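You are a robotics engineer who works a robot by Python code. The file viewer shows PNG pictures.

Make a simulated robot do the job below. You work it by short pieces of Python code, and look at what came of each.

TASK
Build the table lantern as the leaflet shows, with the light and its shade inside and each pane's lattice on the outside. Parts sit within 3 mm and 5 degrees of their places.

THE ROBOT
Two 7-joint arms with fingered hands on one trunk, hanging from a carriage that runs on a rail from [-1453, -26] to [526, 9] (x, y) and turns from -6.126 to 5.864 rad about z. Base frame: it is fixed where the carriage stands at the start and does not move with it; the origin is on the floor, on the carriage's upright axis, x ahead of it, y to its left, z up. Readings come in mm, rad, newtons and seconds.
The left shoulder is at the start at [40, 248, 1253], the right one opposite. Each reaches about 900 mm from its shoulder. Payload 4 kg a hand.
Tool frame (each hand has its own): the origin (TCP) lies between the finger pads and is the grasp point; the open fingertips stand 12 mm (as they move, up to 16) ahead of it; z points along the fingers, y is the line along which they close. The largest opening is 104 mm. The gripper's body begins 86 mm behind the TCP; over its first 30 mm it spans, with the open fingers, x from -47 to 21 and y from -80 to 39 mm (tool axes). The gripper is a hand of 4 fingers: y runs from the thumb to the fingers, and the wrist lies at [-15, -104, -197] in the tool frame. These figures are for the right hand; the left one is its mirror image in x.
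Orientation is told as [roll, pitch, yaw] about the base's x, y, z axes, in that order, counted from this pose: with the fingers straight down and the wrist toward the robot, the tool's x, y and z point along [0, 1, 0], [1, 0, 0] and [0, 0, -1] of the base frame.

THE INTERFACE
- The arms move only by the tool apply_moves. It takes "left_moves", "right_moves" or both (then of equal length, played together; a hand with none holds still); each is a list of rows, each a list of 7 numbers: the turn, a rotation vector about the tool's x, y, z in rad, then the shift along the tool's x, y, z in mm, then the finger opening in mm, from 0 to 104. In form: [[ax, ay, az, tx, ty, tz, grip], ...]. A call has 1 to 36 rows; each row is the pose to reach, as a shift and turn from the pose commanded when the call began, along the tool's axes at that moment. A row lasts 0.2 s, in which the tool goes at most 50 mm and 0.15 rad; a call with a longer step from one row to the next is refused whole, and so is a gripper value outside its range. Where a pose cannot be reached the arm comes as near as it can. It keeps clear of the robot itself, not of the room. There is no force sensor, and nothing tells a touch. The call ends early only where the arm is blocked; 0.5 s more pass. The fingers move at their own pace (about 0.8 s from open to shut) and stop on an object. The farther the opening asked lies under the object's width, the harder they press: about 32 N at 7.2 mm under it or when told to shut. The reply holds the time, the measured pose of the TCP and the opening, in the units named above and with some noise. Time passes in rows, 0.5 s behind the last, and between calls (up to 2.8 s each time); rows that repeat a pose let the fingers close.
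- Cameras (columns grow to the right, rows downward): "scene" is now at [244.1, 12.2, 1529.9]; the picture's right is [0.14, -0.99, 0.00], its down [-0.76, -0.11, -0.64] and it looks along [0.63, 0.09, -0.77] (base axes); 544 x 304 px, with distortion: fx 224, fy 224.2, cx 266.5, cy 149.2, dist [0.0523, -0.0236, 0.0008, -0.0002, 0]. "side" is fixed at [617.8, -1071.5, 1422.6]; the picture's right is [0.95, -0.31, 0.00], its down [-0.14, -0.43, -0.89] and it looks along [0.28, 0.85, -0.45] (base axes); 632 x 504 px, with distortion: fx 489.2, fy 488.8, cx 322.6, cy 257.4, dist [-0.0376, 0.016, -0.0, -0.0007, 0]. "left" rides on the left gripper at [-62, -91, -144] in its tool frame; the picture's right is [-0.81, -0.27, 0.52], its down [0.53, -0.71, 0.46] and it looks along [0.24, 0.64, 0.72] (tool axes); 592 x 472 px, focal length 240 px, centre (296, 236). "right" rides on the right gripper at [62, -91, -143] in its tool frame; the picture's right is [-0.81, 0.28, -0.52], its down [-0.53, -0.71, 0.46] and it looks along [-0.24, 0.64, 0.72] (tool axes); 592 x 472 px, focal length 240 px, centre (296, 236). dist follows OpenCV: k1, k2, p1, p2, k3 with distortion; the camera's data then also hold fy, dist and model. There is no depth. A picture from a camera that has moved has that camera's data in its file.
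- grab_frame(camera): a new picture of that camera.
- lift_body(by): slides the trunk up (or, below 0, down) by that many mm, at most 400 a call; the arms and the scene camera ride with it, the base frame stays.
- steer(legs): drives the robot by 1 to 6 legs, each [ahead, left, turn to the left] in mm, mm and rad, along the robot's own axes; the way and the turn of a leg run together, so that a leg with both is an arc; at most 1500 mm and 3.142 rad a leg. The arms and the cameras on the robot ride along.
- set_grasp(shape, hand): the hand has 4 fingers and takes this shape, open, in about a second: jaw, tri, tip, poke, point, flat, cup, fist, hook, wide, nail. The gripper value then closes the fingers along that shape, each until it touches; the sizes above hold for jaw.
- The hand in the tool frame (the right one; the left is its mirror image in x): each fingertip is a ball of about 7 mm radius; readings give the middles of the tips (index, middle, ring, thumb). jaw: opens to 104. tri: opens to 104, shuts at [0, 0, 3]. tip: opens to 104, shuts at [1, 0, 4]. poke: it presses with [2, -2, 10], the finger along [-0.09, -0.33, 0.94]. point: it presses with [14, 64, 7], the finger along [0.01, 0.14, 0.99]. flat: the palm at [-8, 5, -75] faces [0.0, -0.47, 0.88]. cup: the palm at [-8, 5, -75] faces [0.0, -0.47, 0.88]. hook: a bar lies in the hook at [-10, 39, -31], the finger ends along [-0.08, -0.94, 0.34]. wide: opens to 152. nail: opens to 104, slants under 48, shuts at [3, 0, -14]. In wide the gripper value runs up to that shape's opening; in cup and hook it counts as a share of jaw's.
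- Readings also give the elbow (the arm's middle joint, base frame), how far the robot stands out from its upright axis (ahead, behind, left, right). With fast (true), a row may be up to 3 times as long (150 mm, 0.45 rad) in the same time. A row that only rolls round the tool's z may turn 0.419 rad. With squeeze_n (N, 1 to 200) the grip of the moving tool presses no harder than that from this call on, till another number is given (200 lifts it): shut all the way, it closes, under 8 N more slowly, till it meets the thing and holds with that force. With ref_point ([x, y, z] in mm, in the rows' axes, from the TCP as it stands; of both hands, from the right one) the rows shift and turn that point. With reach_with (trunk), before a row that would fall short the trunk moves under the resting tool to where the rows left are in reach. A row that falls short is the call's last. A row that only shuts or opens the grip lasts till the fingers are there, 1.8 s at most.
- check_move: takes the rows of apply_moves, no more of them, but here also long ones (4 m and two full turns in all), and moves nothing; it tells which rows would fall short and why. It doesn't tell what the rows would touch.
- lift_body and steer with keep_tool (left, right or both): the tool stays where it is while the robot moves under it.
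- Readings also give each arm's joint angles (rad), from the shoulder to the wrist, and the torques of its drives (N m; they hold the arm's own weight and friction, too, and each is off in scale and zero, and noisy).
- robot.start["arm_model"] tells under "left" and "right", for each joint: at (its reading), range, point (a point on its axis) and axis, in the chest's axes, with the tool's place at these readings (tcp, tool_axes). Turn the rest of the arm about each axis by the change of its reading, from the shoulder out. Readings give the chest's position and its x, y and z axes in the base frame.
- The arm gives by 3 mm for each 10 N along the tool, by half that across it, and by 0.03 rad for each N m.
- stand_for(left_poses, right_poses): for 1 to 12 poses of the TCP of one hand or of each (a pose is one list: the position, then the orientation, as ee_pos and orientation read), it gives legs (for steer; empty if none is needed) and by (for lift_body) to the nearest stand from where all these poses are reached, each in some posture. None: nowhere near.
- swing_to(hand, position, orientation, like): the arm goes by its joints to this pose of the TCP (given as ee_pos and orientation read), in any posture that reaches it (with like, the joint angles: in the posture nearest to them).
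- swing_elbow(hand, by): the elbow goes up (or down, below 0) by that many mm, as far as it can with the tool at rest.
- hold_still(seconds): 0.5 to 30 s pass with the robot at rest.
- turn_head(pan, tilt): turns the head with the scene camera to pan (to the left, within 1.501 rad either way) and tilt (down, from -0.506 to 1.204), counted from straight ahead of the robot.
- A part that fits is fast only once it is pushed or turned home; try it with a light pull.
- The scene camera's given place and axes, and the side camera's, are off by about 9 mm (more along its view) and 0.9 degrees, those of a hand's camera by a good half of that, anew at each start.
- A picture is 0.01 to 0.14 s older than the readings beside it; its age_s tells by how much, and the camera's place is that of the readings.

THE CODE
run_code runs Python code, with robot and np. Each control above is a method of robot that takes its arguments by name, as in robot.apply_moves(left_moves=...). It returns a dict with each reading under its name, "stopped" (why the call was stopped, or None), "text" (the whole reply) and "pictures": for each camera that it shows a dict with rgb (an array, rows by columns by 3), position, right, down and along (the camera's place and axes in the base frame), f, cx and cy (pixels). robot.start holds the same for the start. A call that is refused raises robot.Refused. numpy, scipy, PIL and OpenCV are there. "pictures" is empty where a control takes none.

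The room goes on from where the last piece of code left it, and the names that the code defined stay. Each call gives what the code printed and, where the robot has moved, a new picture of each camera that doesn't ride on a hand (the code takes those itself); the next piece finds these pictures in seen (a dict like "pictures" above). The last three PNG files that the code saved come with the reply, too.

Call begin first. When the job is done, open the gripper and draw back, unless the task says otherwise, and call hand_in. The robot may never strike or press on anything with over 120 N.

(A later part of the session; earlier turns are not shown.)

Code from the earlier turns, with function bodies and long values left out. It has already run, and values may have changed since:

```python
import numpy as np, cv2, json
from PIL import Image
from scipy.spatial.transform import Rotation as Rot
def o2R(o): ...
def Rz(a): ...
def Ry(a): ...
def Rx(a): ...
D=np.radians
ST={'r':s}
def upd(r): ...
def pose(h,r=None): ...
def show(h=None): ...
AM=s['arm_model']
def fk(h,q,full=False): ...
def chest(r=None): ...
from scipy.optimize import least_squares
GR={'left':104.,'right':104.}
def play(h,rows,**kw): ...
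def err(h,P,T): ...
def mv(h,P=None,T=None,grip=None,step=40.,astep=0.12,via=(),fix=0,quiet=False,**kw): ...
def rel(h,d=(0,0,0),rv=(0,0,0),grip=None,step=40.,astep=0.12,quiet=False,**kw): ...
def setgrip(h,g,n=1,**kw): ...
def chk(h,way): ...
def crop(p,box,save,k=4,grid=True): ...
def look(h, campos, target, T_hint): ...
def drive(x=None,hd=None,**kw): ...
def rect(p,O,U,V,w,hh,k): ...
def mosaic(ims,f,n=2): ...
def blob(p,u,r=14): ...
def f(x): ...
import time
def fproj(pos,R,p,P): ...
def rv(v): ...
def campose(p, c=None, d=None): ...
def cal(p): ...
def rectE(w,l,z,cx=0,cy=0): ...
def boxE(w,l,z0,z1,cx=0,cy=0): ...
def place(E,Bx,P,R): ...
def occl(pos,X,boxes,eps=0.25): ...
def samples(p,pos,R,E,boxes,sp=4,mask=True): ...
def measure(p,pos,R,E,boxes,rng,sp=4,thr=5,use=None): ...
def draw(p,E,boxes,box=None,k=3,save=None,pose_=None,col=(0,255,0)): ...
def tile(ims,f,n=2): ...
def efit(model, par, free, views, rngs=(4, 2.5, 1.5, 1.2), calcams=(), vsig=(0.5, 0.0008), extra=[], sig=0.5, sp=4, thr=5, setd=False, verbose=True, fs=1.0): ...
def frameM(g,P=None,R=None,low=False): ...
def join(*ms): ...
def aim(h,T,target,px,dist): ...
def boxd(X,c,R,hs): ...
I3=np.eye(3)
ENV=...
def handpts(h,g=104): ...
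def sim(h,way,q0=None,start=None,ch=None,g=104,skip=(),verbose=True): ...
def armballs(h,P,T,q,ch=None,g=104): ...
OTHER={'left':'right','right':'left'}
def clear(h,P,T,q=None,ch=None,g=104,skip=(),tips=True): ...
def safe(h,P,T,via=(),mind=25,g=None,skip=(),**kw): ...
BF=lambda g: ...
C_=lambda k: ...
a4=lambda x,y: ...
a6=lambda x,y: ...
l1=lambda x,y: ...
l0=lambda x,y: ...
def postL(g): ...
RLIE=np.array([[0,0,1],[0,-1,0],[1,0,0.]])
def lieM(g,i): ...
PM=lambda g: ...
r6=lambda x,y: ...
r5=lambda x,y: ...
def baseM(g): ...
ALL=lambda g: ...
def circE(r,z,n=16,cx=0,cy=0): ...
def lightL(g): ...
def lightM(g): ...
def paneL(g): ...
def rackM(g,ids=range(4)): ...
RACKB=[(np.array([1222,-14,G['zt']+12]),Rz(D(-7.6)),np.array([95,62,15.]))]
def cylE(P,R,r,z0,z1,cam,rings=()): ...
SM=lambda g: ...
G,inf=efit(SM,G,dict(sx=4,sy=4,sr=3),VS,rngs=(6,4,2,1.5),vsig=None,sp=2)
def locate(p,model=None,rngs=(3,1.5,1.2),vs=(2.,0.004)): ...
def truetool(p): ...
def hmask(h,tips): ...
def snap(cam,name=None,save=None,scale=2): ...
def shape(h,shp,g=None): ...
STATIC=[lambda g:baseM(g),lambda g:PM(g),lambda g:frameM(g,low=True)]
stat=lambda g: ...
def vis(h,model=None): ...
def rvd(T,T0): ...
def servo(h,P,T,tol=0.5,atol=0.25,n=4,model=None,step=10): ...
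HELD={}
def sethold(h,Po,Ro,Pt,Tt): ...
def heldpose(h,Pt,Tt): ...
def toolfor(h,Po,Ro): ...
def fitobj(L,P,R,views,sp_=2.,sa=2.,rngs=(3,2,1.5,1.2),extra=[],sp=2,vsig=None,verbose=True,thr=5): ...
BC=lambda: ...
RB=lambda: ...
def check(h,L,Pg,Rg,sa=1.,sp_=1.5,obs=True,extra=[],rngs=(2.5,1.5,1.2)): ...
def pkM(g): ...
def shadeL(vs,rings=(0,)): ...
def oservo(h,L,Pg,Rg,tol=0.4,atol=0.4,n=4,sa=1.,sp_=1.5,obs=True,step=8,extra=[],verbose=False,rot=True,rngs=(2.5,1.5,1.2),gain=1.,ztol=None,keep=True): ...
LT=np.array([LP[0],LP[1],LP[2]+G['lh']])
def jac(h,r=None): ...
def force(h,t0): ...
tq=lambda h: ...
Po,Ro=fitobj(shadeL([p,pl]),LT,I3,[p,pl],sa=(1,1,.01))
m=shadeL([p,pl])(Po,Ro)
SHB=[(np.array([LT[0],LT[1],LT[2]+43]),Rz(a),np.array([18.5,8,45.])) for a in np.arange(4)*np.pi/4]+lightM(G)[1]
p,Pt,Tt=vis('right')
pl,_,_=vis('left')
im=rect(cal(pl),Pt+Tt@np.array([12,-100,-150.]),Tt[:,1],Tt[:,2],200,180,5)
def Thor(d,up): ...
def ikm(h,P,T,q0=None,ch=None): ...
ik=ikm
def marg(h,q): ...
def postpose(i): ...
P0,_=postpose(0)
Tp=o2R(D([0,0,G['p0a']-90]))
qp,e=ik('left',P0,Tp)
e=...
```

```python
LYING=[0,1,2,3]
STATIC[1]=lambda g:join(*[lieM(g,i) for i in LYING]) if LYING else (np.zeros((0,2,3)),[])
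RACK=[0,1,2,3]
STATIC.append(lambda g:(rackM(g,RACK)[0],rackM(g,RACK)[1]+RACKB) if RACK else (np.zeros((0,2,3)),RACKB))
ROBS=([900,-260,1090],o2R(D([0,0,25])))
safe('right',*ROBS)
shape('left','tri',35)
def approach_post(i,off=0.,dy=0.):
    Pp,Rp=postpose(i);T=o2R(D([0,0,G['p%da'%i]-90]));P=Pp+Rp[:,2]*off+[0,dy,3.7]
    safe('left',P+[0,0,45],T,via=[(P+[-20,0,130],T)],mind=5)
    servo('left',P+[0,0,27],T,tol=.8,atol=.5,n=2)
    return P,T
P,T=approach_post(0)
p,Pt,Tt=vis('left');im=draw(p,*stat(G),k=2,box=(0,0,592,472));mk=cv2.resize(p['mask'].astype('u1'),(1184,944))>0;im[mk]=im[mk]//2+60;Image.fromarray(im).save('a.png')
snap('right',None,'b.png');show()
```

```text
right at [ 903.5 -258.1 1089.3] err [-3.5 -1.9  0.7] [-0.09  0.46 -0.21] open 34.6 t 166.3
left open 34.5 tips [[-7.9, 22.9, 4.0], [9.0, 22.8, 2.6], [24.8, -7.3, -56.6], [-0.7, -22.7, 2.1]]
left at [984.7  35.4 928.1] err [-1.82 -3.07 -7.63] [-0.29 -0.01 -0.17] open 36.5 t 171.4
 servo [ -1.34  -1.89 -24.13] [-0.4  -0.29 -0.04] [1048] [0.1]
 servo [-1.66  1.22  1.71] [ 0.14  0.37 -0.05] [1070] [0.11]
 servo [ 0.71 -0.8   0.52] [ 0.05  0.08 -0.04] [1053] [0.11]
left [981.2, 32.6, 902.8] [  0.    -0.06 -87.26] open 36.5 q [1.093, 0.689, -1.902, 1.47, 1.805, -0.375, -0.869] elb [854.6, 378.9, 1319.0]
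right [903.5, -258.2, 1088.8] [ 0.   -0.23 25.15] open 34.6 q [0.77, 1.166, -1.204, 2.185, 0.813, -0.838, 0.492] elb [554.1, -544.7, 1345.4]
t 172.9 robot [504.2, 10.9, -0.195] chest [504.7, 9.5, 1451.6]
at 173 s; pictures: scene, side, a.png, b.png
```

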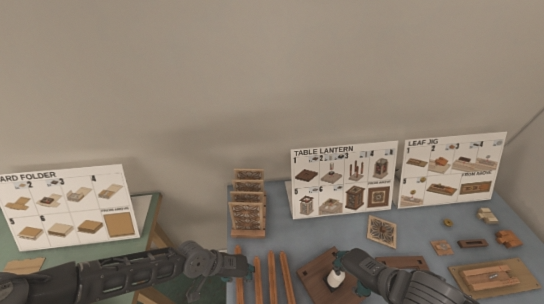

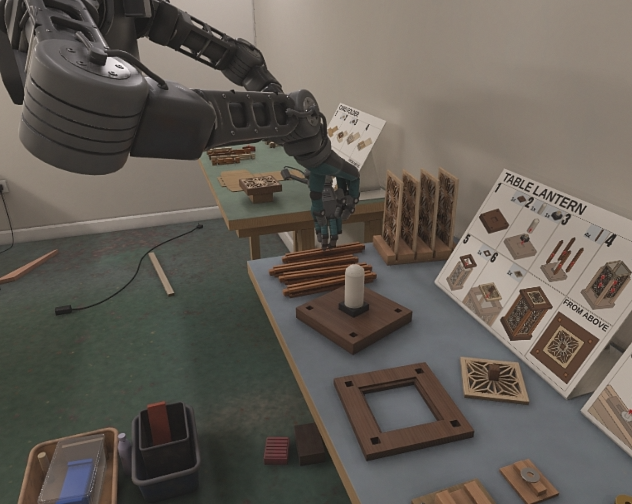

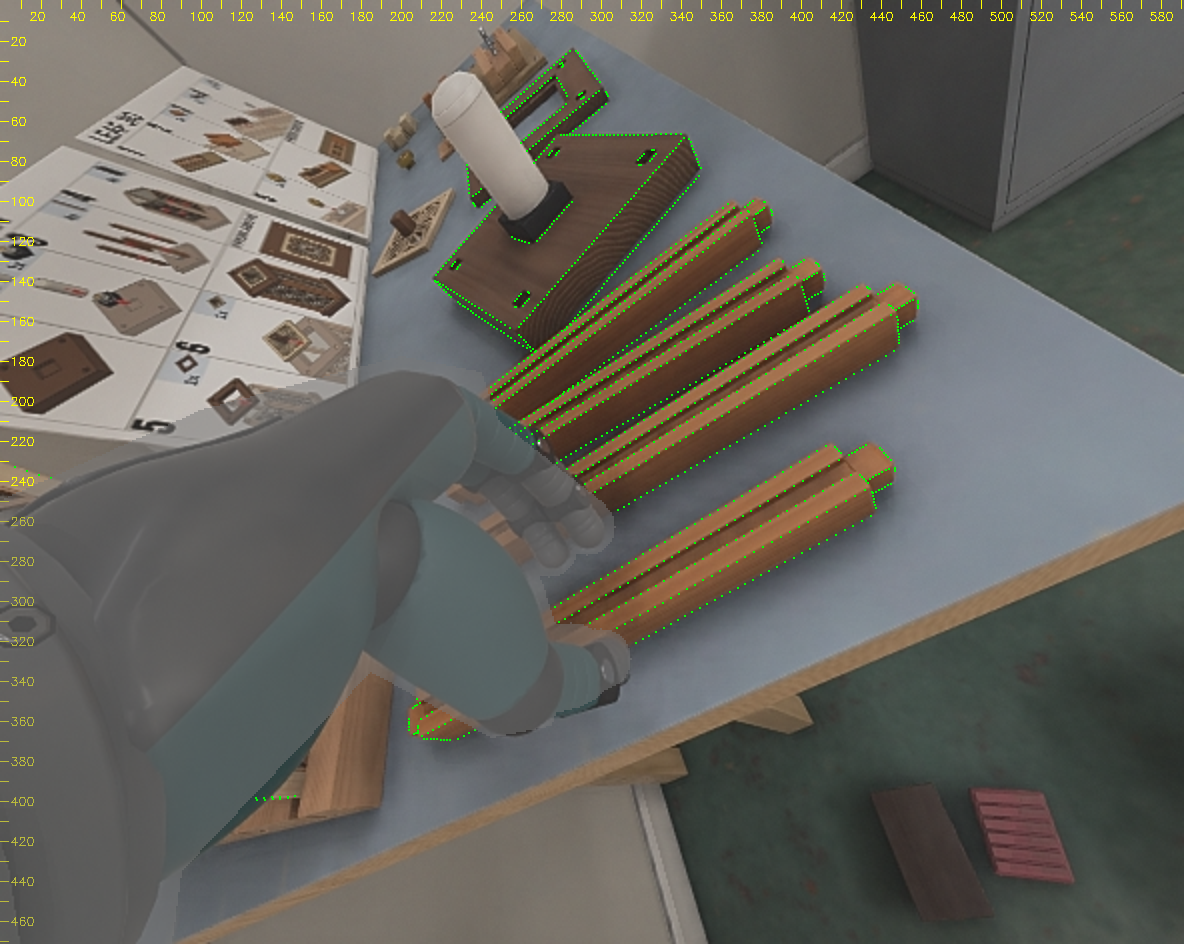

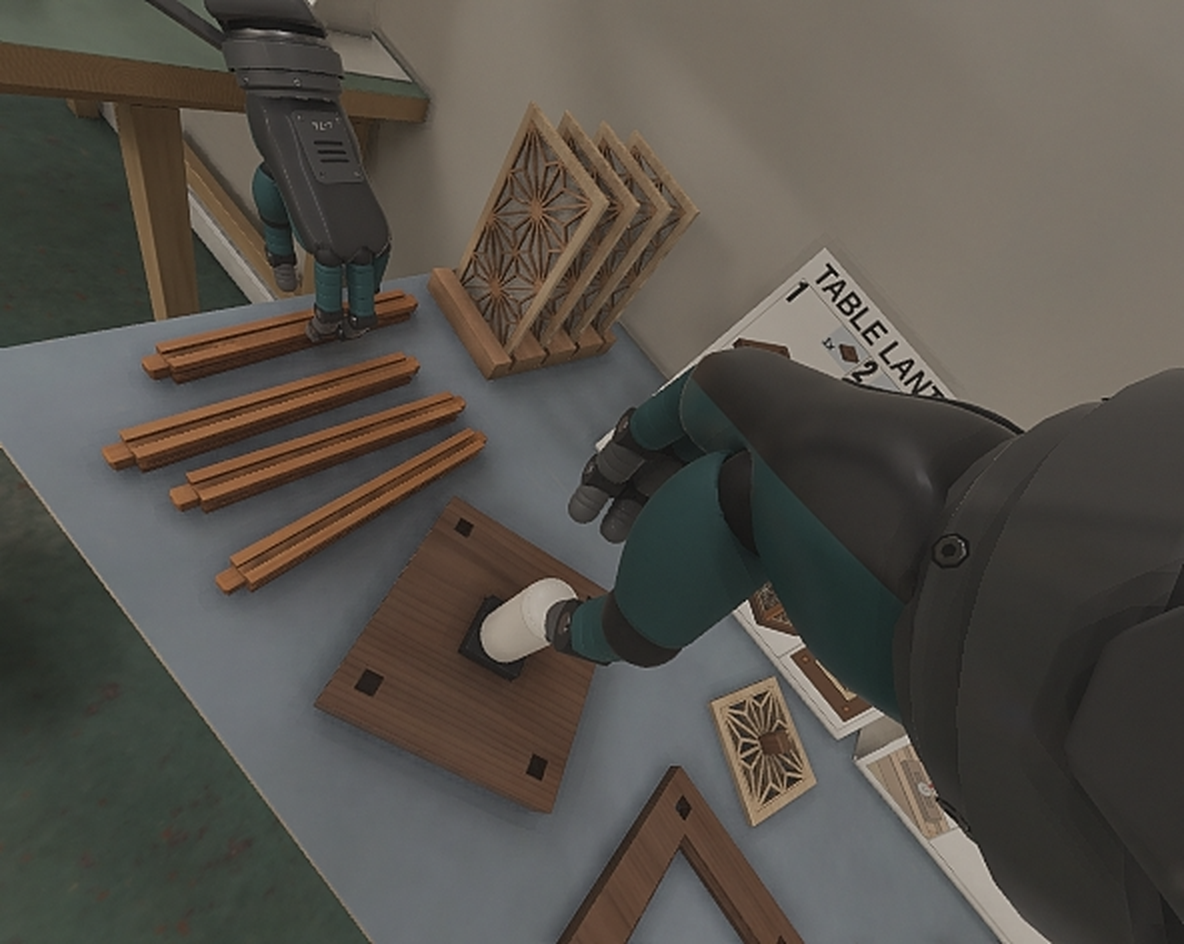

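```python
def grab_post(i,P,T,sq=20):
    servo('left',P+[0,0,3],T,tol=.7,atol=.5,n=2);servo('left',P,T,tol=.7,atol=.5,n=2)
    LYING.remove(i)
    setgrip('left',0,squeeze_n=sq);upd(robot.hold_still(seconds=0.5))
    p,Pt,Tt=vis('left');pr,_,_=vis('right')
    Po,Ro=fitobj(postL(G),*postpose(i),[p,pr],sp=4);sethold('left',Po,Ro,Pt,Tt)
    rel('left',[0,0,35],step=10)
    p,Pt,Tt=vis('left');pr,_,_=vis('right')
    Po,Ro=fitobj(postL(G),*heldpose('left',Pt,Tt),[p,pr],sp=4,rngs=(4,3,2,1.2));sethold('left',Po,Ro,Pt,Tt);print(HELD['left'],ST['r']['left_fingertips'])
    m=place(*postL(G),Po,Ro);tile([draw(p,*m,k=4),draw(pr,*m,k=5)],'a.png',1)
grab_post(0,P,T)
```

```text
servo [  0.71  -0.8  -23.48] [ 0.05  0.09 -0.04] [1056] [0.11]
 servo [ 0.58  1.83 -0.07] [ 0.09 -0.17 -0.04] [1079] [0.13]
 servo [-0.41 -0.57 -0.2 ] [-0.32 -0.07  0.34] [1077] [0.13]
 servo [-0.42 -0.57 -3.2 ] [-0.32 -0.07  0.34] [1079] [0.13]
 servo [-0.05 -1.12  0.8 ] [ 0.27  0.28 -0.3 ] [1076] [0.13]
 servo [-0.55  1.07 -1.04] [ 0.11  0.16 -0.07] [1079] [0.13]
left open 18.0 tips [[-9.2, 15.3, 3.6], [8.9, 14.3, 4.3], [25.3, -7.2, -56.5], [0.2, -17.3, 3.0]]
x=-0.46(0.17) y=0.13(0.09) z=0.46(0.13) a=-1.93(0.37) b=-0.17(0.11) c=-0.28(0.06)
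n [199 196] med [0.1  0.13]
left at [982.5  31.4 910.2] err [-1.7  0.8  0.8] [-0.09 -0.46  0.46] open 16.3 t 179.2
x=0.05(0.17) y=0.10(0.08) z=0.19(0.12) a=0.14(0.37) b=-0.65(0.10) c=0.06(0.06)
n [202 214] med [0.09 0.13]
(array([-0.64, -0.86,  3.66]), array([[-0.01, -0.01,  1.  ],
       [-0.03,  1.  ,  0.01],
       [-1.  , -0.03, -0.01]])) [[-8.5, 14.4, 3.7], [8.9, 14.6, 3.3], [24.2, -4.8, -64.4], [-0.9, -16.5, 3.3]]
at 179 s; pictures: scene, side, a.png
```

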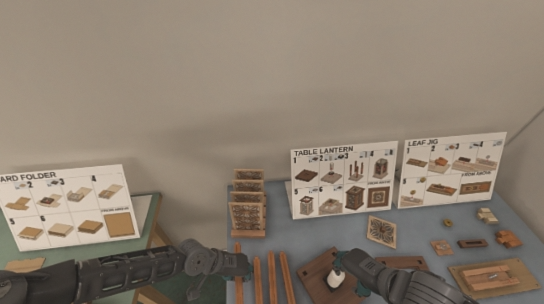

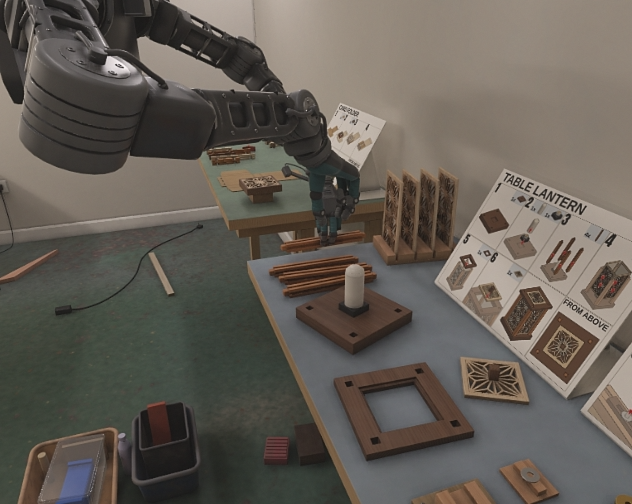

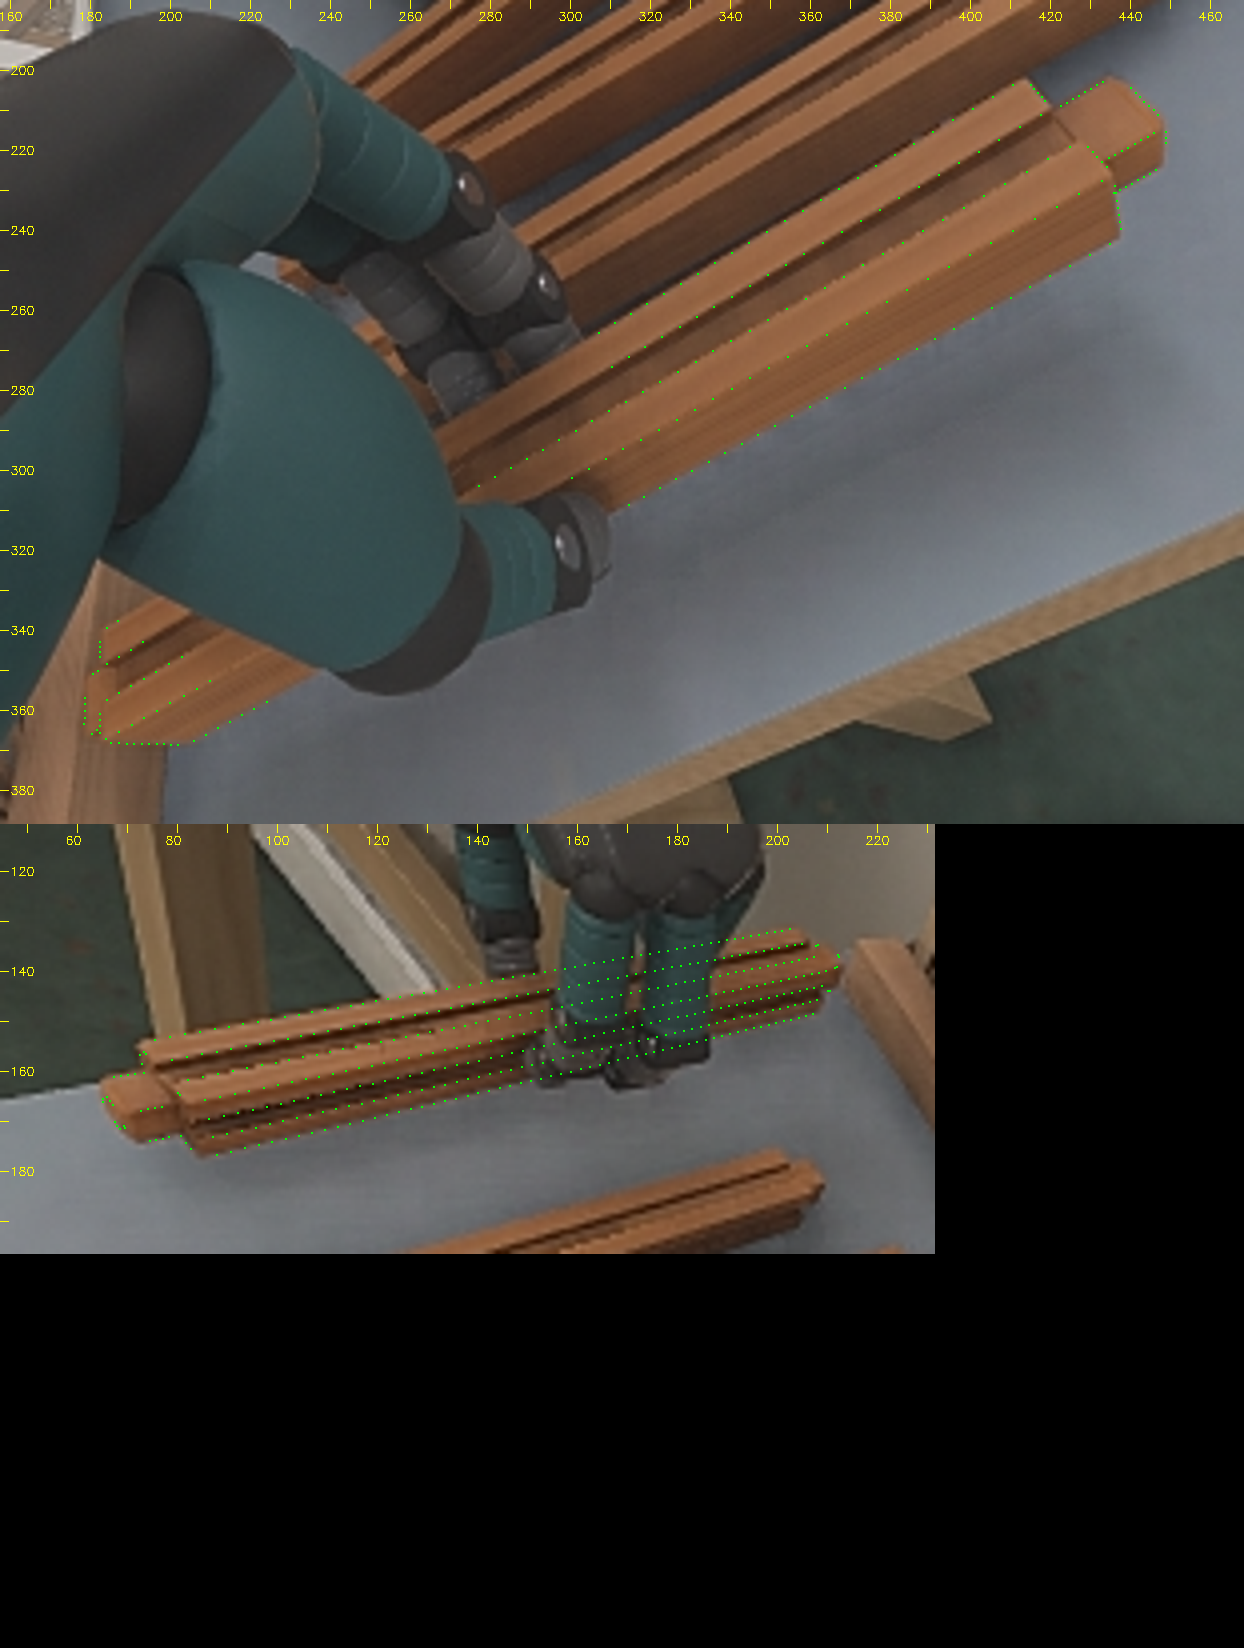

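```python
HP=np.array([900,-50,1050.])
def erect(up,d):
    Rg=Rz(D(d+180))@(I3 if up>0 else Rx(np.pi))
    P,T=toolfor('left',HP,Rg);p0,t0=pose('left');via=[([min(p0[0],950),p0[1],1040],t0)]
    r=chk('left',via+[(P,T)])
    if 'every row is in reach' not in r['text']: raise Exception('reach')
    safe('left',P,T,via=via,mind=20,g=22,step=30,astep=0.1,fix=1);show('left')
    return Rg
Rg=erect(1,-50)
p,Pt,Tt=vis('left');pr,_,_=vis('right')
Po,Ro=fitobj(postL(G),*heldpose('left',Pt,Tt),[p,pr],sp=4,rngs=(4,3,2,1.2));print(Po,np.degrees(rvd(Ro,Rg)))
m=join(place(*postL(G),Po,Ro),stat(G));tile([draw(p,*m,k=2,box=(0,0,592,472)),draw(pr,*m,k=2,box=(0,0,592,472))],'a.png',1)
```

```text
every row is in reach
left fingertips at the last pose, as now bent (base frame): [[889.0, -60.0, 1041.0], [888.0, -60.0, 1059.0], [858.0, 4.0, 1076.0], [911.0, -39.0, 1049.0]]
left at [ 897.2  -49.  1051.2] err [-0.27  1.16 -0.51] [-0.02  0.16  0.2 ] open 16.2 t 185.0
left [897.2, -49.0, 1051.2] [  89.5    -0.17 -138.48] open 16.2 q [0.169, 0.813, -1.031, 1.805, -0.271, 0.517, -0.785] elb [688.8, 447.1, 1217.3]
t 185.0 robot [504.2, 10.9, -0.195] chest [505.0, 9.4, 1452.9]
x=-0.75(0.08) y=-2.77(0.18) z=0.37(0.24) a=0.39(0.14) b=0.68(0.07) c=0.96(0.35)
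n [144 229] med [0.59 0.27]
[ 899.05  -53.7  1052.03] [0.55 0.51 1.13]
at 185 s; pictures: scene, side, a.png
```

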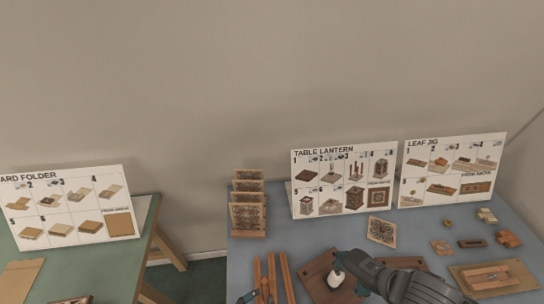

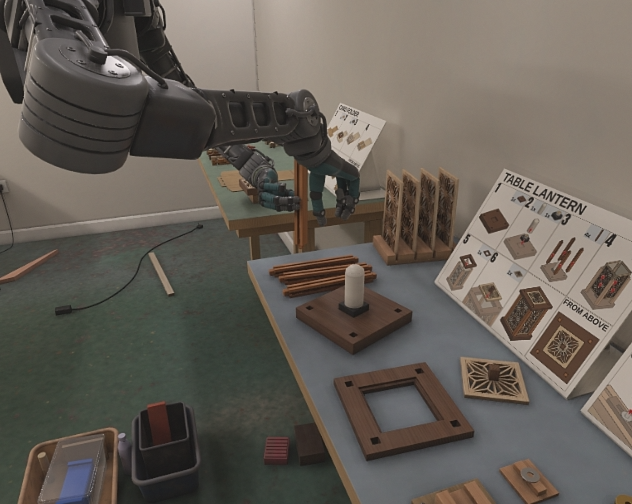

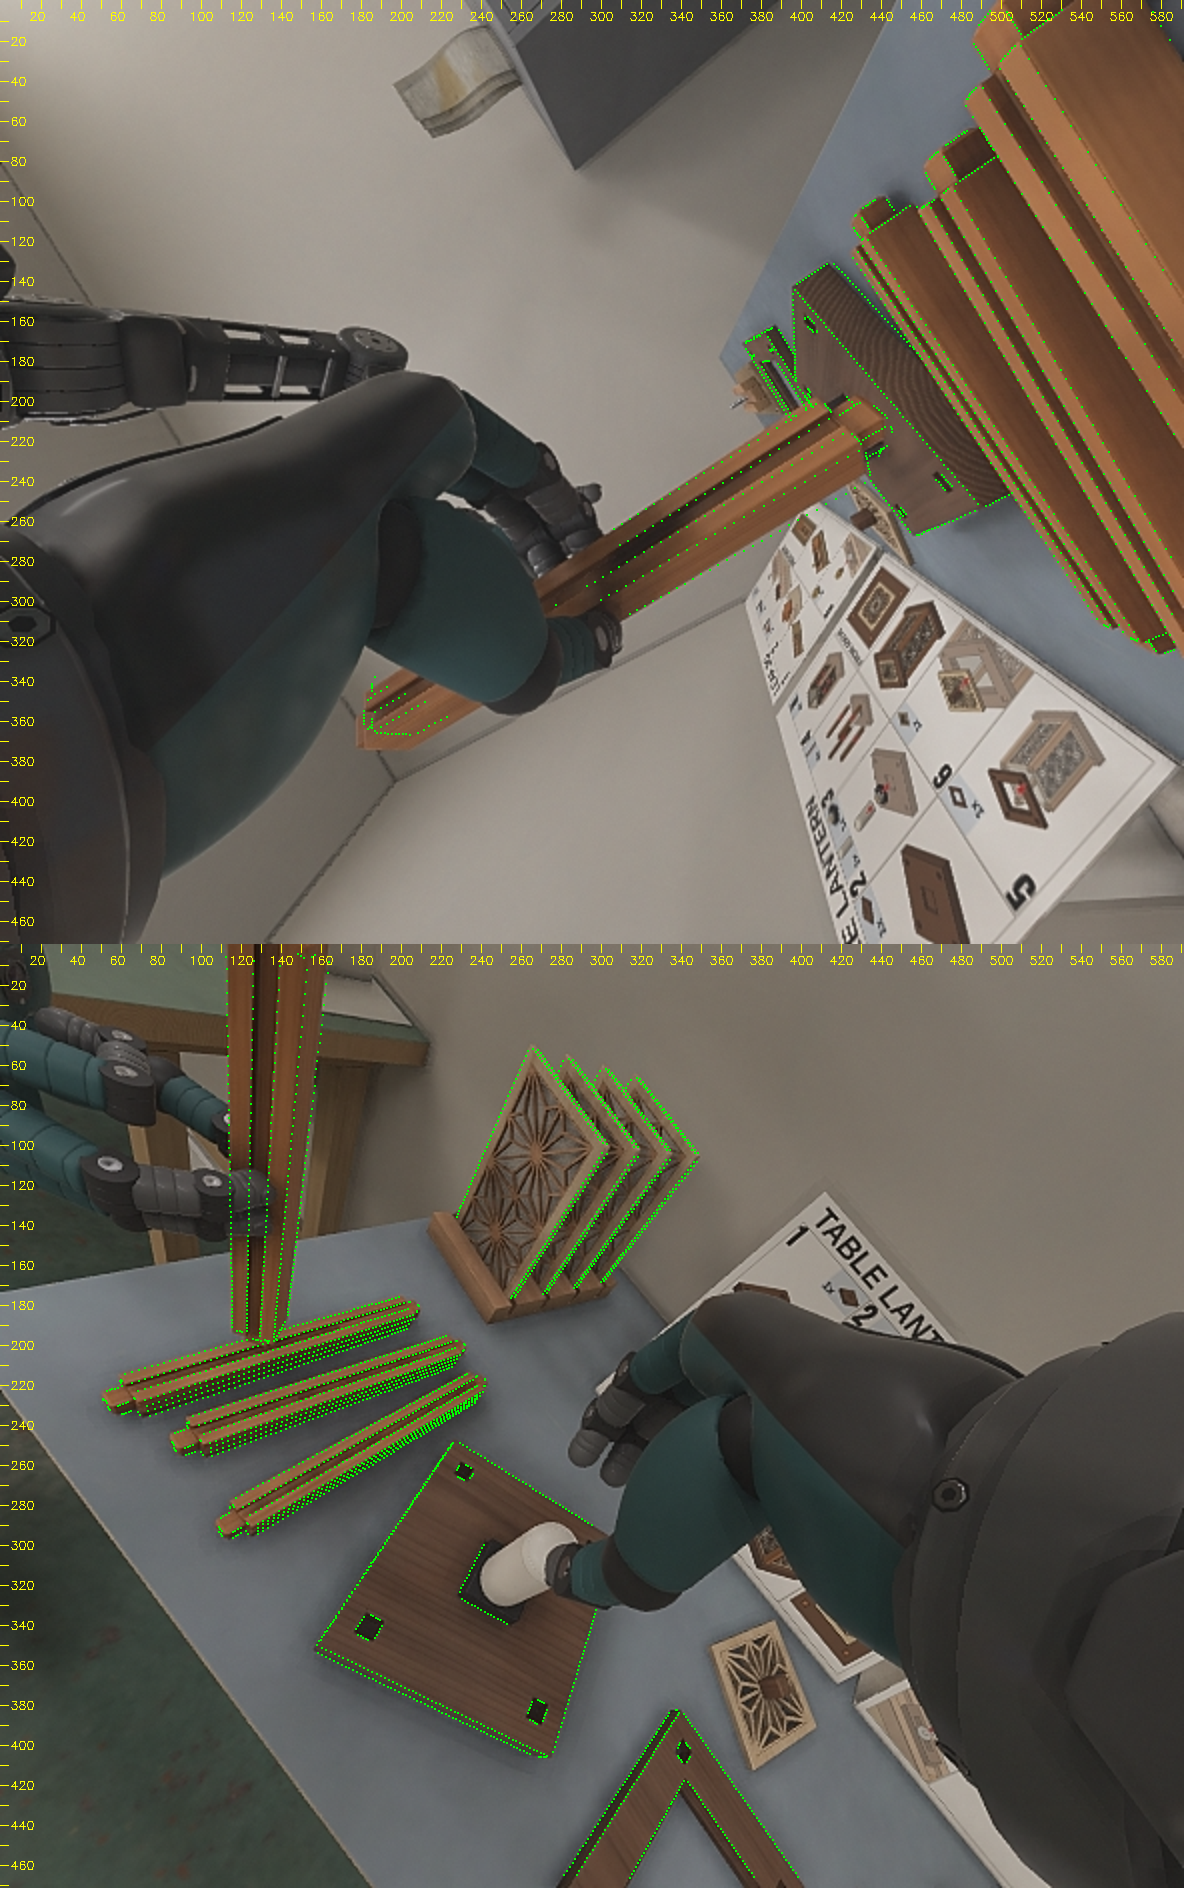

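```python
def escore(m,views,extra=[]):
    tot=0;out=[]
    for k,p in enumerate(views):
        E,Bx=m[k] if isinstance(m,list) else m
        I,Tt,u,tg=samples(p,*campose(p),E,Bx+extra,3)
        if len(I)==0: out.append(0);continue
        if '_g' not in p: p['_g']=cv2.GaussianBlur(p['rgb'].astype('f4'),(0,0),0.5)
        n=np.stack([-tg[:,1],tg[:,0]],1);g=(u[:,None]+n[:,None]*np.array([-.7,.7])[None,:,None]).astype('f4')
        v=cv2.remap(p['_g'],g[...,0],g[...,1],cv2.INTER_LINEAR);d=np.linalg.norm(v[:,0]-v[:,1],axis=1)
        out.append(float(np.mean(np.minimum(d,30))))
    return sum(out),out
RNG=np.random.default_rng(0)
def fitms(L,P,R,views,sp_=2.,sa=2.,n=14,extra=[],piv=None,verbose=True):
    res=[];piv=P if piv is None else piv
    for i in range(n):
        dR=rv(D(RNG.normal(size=3)*sa)*(i>0));dP=RNG.normal(size=3)*sp_*(i>0)
        P1,R1=fitobj(L,piv+dR@(P-piv)+dP,dR@R,views,sp_=np.array(sp_)*3,sa=np.array(sa)*3,rngs=(7,4,2.5,1.5),extra=extra,sp=7,verbose=False)
        res.append((escore(L(P1,R1) if callable(L) else place(*L,P1,R1),views,extra),P1,R1))
    res.sort(key=lambda a:-a[0][0])
    if verbose: print('scores',np.array([a[0][0] for a in res]),np.array(res[0][0][1]))
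    return fitobj(L,res[0][1],res[0][2],views,sp_=sp_,sa=sa,rngs=(2,1.5,1.2),extra=extra,sp=3,verbose=verbose)
t0=time.time()
Po,Ro=fitms(postL(G),*heldpose('left',Pt,Tt),[p,pr]);print(Po,np.degrees(rvd(Ro,Rg)),time.time()-t0,ST['r']['left_fingertips'])
sethold('left',Po,Ro,Pt,Tt);print(HELD['left'])
m=place(*postL(G),Po,Ro);tile([draw(p,*m,k=3),draw(pr,*m,k=4)],'a.png',2)
```

```text
scores [47.45 47.45 46.72 46.3  44.59 39.04 34.37 33.6  32.64 32.44 31.66 24.95 23.1  21.65] [24.35 23.1 ]
x=-0.01(0.05) y=0.03(0.12) z=0.05(0.20) a=-0.01(0.09) b=0.00(0.04) c=-0.04(0.26)
n [210 283] med [0.07 0.21]
[ 899.85  -52.31 1052.52] [-1.72  1.83  1.02] 1.8101427555084229 [[-8.3, 15.8, 3.9], [9.1, 14.2, 3.1], [25.2, -3.7, -65.5], [-1.0, -16.0, 2.4]]
(array([0.22, 0.02, 4.72]), array([[-0.01,  0.04,  1.  ],
       [-0.02,  1.  , -0.04],
       [-1.  , -0.02, -0.01]]))
at 185 s; pictures: a.png
```

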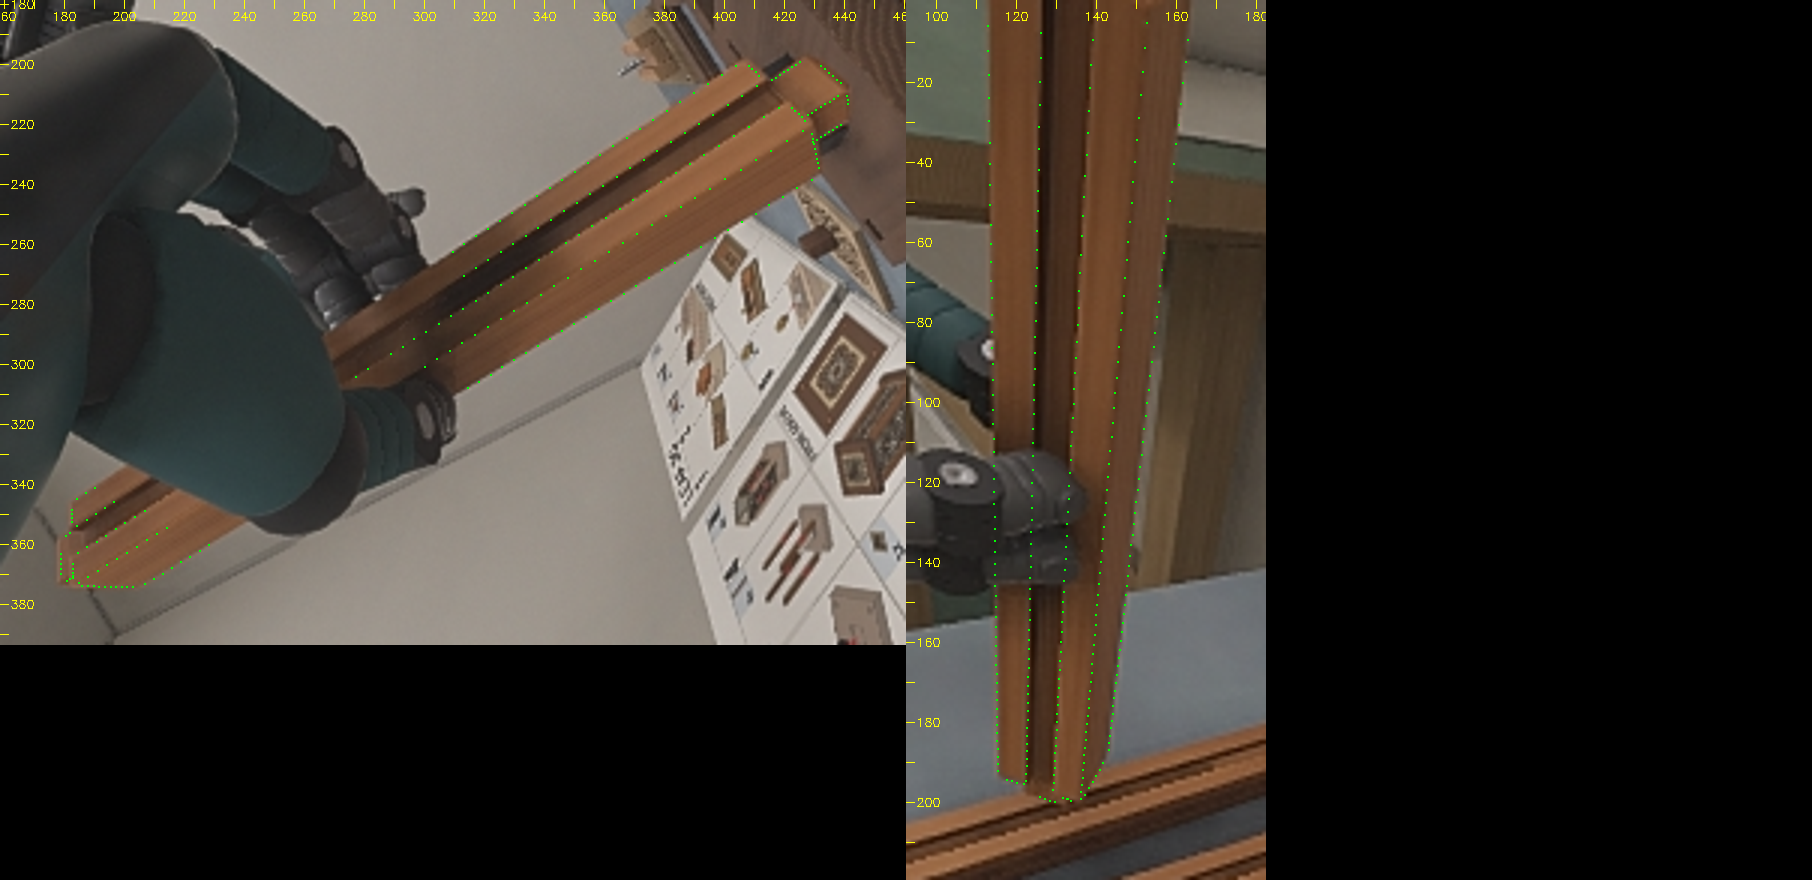

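```python
def both(L,h,ms=True,sp_=1.5,sa=1.5,n=8,extra=[],verbose=False):
    p,Pt,Tt=vis(h);po,Pq,Tq=vis(OTHER[h])
    if ms: Po,Ro=fitms(L,*heldpose(h,Pt,Tt),[p,po],sp_=sp_,sa=sa,n=n,piv=Pt,extra=extra,verbose=verbose)
    else: Po,Ro=fitobj(L,*heldpose(h,Pt,Tt),[p,po],sp_=sp_,sa=sa,sp=3,rngs=(2.5,1.5,1.2),extra=extra,verbose=verbose)
    sethold(h,Po,Ro,Pt,Tt);return [p,po],Po,Ro,(Pt,Tt),(Pq,Tq)
def takepose(Po,Ro,up,psi):
    ax=Ro[:,2]*up;y=np.array([np.cos(D(psi)),np.sin(D(psi)),0]);c=[Ro[:,0],-Ro[:,0],Ro[:,1],-Ro[:,1]];y=c[int(np.argmax([y@a for a in c]))];z=-ax
    return Po+ax*87,np.array([np.cross(y,z),y,z]).T
def handover_pre(up,psi,Rg):
    vs,Po,Ro,(Pt,Tt),_=both(postL(G),'left');a=rvd(Rg,Ro)
    rel('left',HP-Po+(rv(a)@(Pt-Po)-(Pt-Po)),a,step=10,astep=.03)
    vs,Po,Ro,_,_=both(postL(G),'left');print('post',Po,np.degrees(rvd(Ro,Rg)))
    P,T=takepose(Po,Ro,up,psi);p0,t0=pose('right')
    if GR['right']!=48: setgrip('right',48)
    safe('right',P+[0,0,65],T,via=[([p0[0],p0[1],P[2]+70],t0)],mind=10,g=48,step=30)
    vs,Po,Ro,_,(Pq,Tq)=both(postL(G),'left');P,T=takepose(Po,Ro,up,psi)
    servo('right',P+[0,0,45],T,tol=1,atol=.5,n=1)
    for i in range(4):
        vs,Po,Ro,_,(Pq,Tq)=both(postL(G),'left',ms=False);P,T=takepose(Po,Ro,up,psi);e=P-Pq;a=rvd(T,Tq);print('take err',Tq.T@e,np.degrees(a))
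        if np.abs((Tq.T@e)[:2]).max()<.6 and abs(e[2])<1.5 and np.degrees(np.abs(a).max())<.6 or i==3: break
        rel('right',e*(1 if np.linalg.norm(e)>3 else .75),a if np.degrees(np.abs(a).max())>.5 else a*0,step=10,quiet=True)
    m=place(*postL(G),Po,Ro);tile([draw(vs[0],*m,k=3),draw(vs[1],*m,k=5)],'a.png',2)
    return Po,Ro
Po,Ro=handover_pre(1,40,Rg);show()
```

```text
left at [ 899.6  -44.6 1049.2] err [-2.19 -2.03 -0.52] [ 0.01 -0.29 -0.27] open 16.2 t 185.6
post [ 901.98  -47.27 1047.2 ] [-0.64  0.74 -0.26]
right open 47.5 tips [[9.6, 31.2, 4.1], [-8.1, 31.4, 4.1], [-25.0, -6.9, -55.7], [-0.3, -32.1, 3.4]]
right at [ 900.5  -49.2 1201.7] err [ 2.61  2.9  -2.51] [-0.   -0.29 -0.02] open 47.3 t 189.3
 servo [ -2.63  -2.31 -18.56] [ 1.63 -1.61  0.  ] [557] [0.14]
 servo [ 1.4   0.83 -0.4 ] [-0.05 -0.09 -0.22] [595] [0.15]
take err [ 3.37  3.9  48.33] [-0.78 -0.36 -0.48]
take err [-0.53 -1.39 -1.13] [ 0.79 -0.57 -0.01]
take err [-2.11 -2.97 -2.71] [ 0.06 -0.38 -0.09]
take err [-0.14 -0.92  4.63] [-0.36 -0.17  0.12]
left [899.7, -44.7, 1049.3] [  89.21    2.12 -139.29] open 16.1 q [0.192, 0.831, -1.051, 1.813, -0.295, 0.504, -0.777] elb [690.8, 448.6, 1219.5]
right [897.5, -49.1, 1139.3] [-0.17 -1.83 39.48] open 47.3 q [0.942, 0.644, -1.332, 2.194, 0.695, -1.157, 0.62] elb [686.8, -452.7, 1296.9]
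t 192.6 robot [504.2, 10.9, -0.195] chest [503.8, 7.8, 1452.0]
at 193 s; pictures: scene, side, a.png
```

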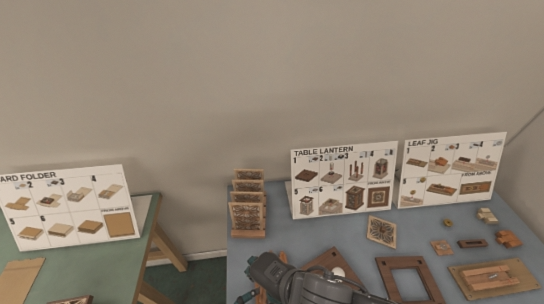

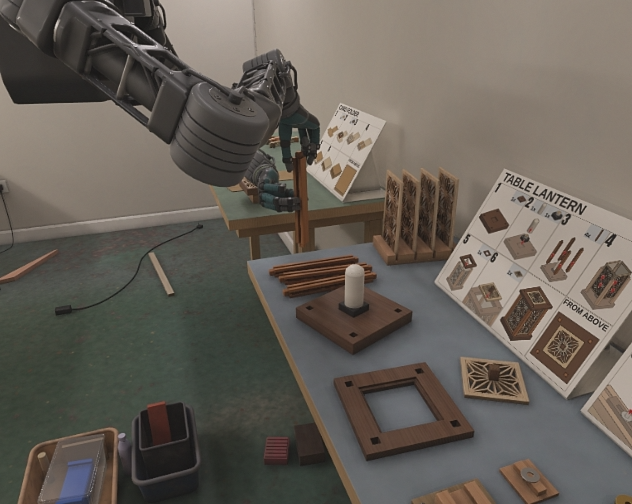

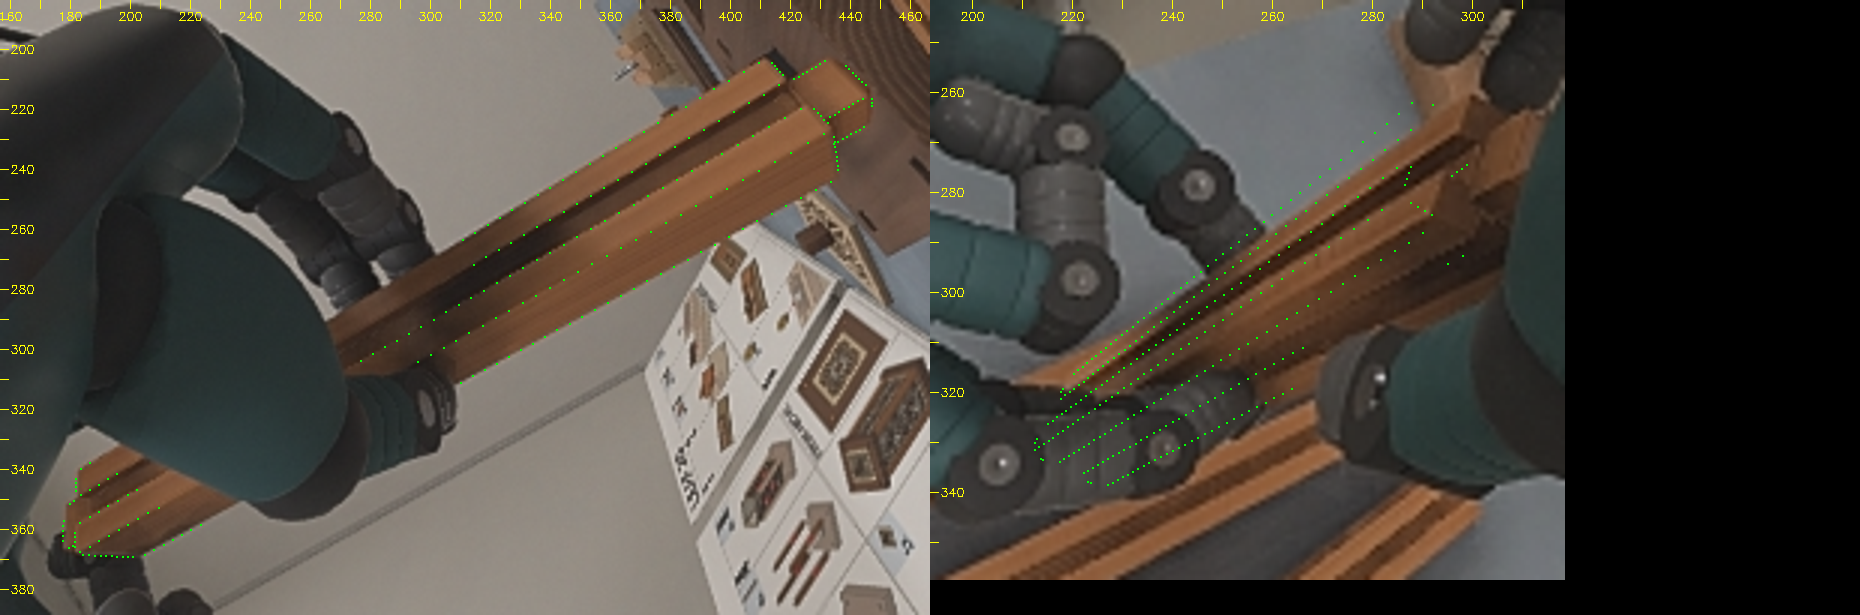

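```python
p,Pt,Tt=vis('right');print(p['d']*[1,1,1,57.3,57.3,57.3],p['inf']['n'],p['inf']['med'])
pl,Pl,Tl=vis('left');print(pl['d']*[1,1,1,57.3,57.3,57.3],pl['inf']['n'],pl['inf']['med'])
P1,R1=fitms(postL(G),*heldpose('left',Pl,Tl),[pl],piv=Pl,sp_=1.5,sa=1.5);print(P1,np.degrees(rvd(R1,Rg)))
draw(p,*join(stat(G),place(*postL(G),P1,R1)),k=2,box=(0,0,592,472),save='a.png')
draw(snap('side'),*place(*postL(G),P1,R1),k=6,save='b.png')
```

```text
[-0.3   0.68 -1.28  0.01 -0.08 -0.03] [552] [0.13157840147559133]
[-1.59 -0.37 -3.48 -0.43  0.13 -0.04] [636] [0.3891074068419863]
scores [26.25 26.2  26.2  26.2  26.14 26.11 26.09 26.08 26.07 26.06 25.8  18.85  9.26  8.82] [26.25]
x=-0.01(0.13) y=0.10(0.44) z=-0.08(0.28) a=0.16(0.37) b=0.05(0.09) c=0.01(0.39)
n [211] med [0.09]
[ 900.23  -47.6  1046.99] [ 1.15 -1.64 -0.38]
at 193 s; pictures: a.png, b.png
```

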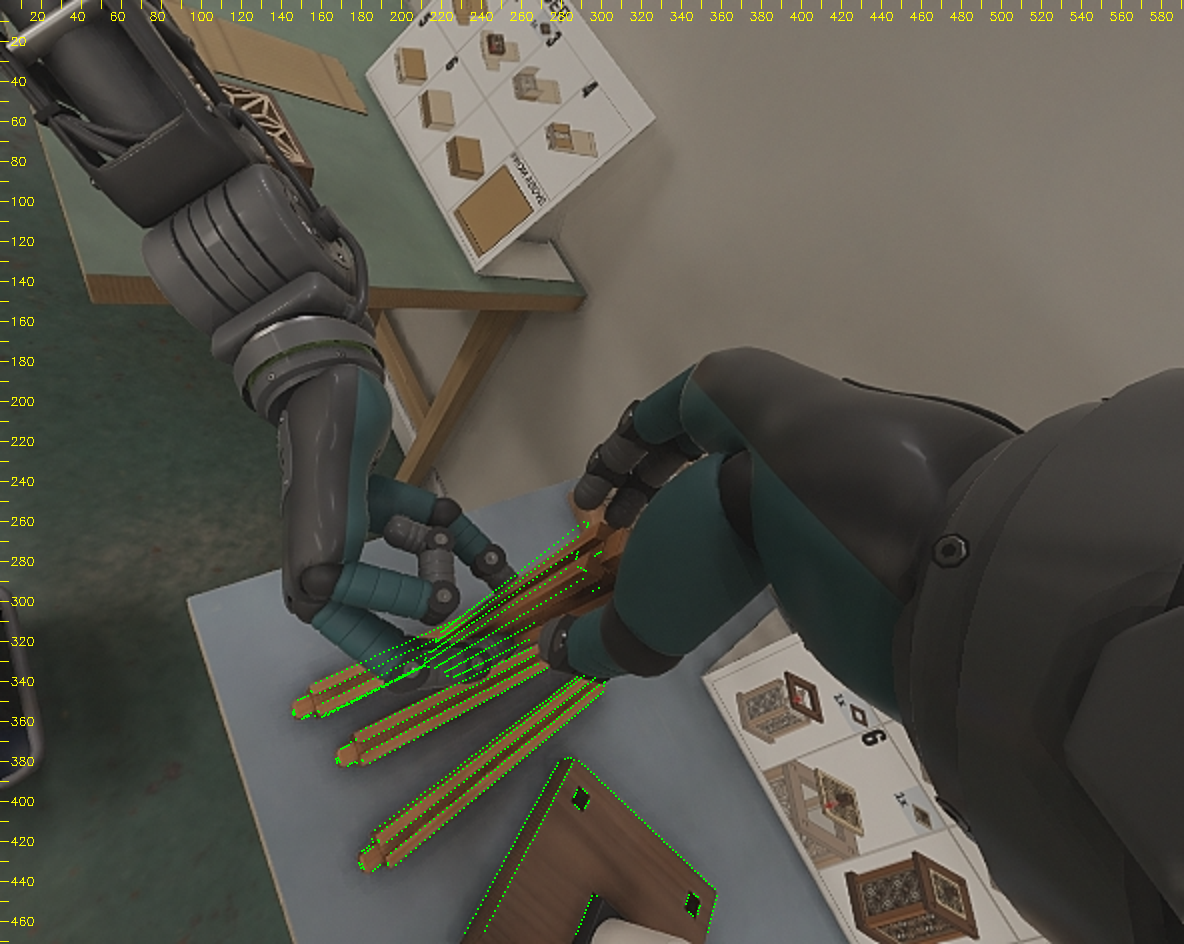

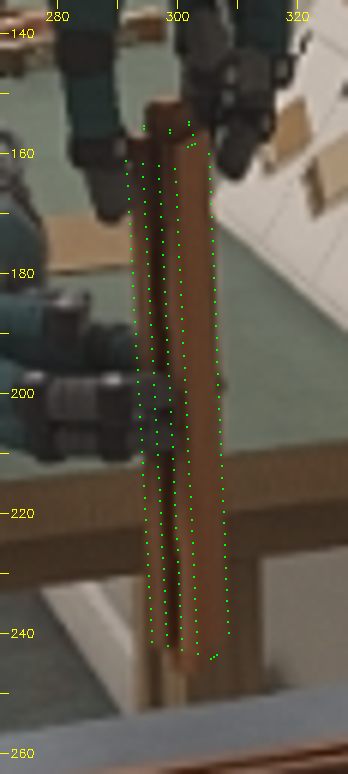

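```python
def locate(p,model=None,vs=(1.2,0.002),extra=[]):
    m=(model or stat)(G);best=None
    for k,rngs in enumerate([(3,1.5,1.2),(6,4,2,1.2),(1.5,1.2)]):
        p['d']=np.zeros(6)
        _,inf=efit(lambda g:m,G,{},[p],rngs=rngs,vsig=vs,setd=True,verbose=False,extra=extra,sp=5)
        d=p['d'];sc=escore(m,[p],extra)[0];inf['score']=sc
        if best is None or sc>best[0]: best=(sc,d.copy(),inf)
        if inf['med'][0]<0.17 and np.abs(d[:3]).max()<2: break
    p['d']=best[1];return best[2]
inf=locate(pl);print(pl['d']*[1,1,1,57.3,57.3,57.3],inf['med'],inf['score'])
Pl,Tl=truetool(pl);ps=snap('side')
P1,R1=fitms(postL(G),*heldpose('left',Pl,Tl),[pl,p,ps],piv=Pl,sp_=1.5,sa=1.5);print(P1,np.degrees(rvd(R1,Rg)))
m=place(*postL(G),P1,R1);tile([draw(pl,*join(m,stat(G)),k=3,box=(300,0,592,340)),draw(p,*m,k=5),draw(ps,*m,k=6)],'a.png',3)
```

```text
[-1.71 -1.57  1.56  0.06  0.08 -0.03] [0.19155479199309972] 26.218149185180664
scores [65.28 65.28 65.16 65.15 65.11 65.11 65.1  64.95 64.93 64.9  64.9  64.86 49.19 38.64] [26.02 19.23 20.04]
x=0.01(0.07) y=-0.04(0.10) z=-0.05(0.20) a=-0.04(0.09) b=-0.00(0.05) c=0.00(0.33)
n [209 173 139] med [0.09 0.22 0.16]
[ 900.14  -49.75 1051.58] [ 2.08 -1.59 -0.47]
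at 193 s; pictures: none, as the robot has not moved
```

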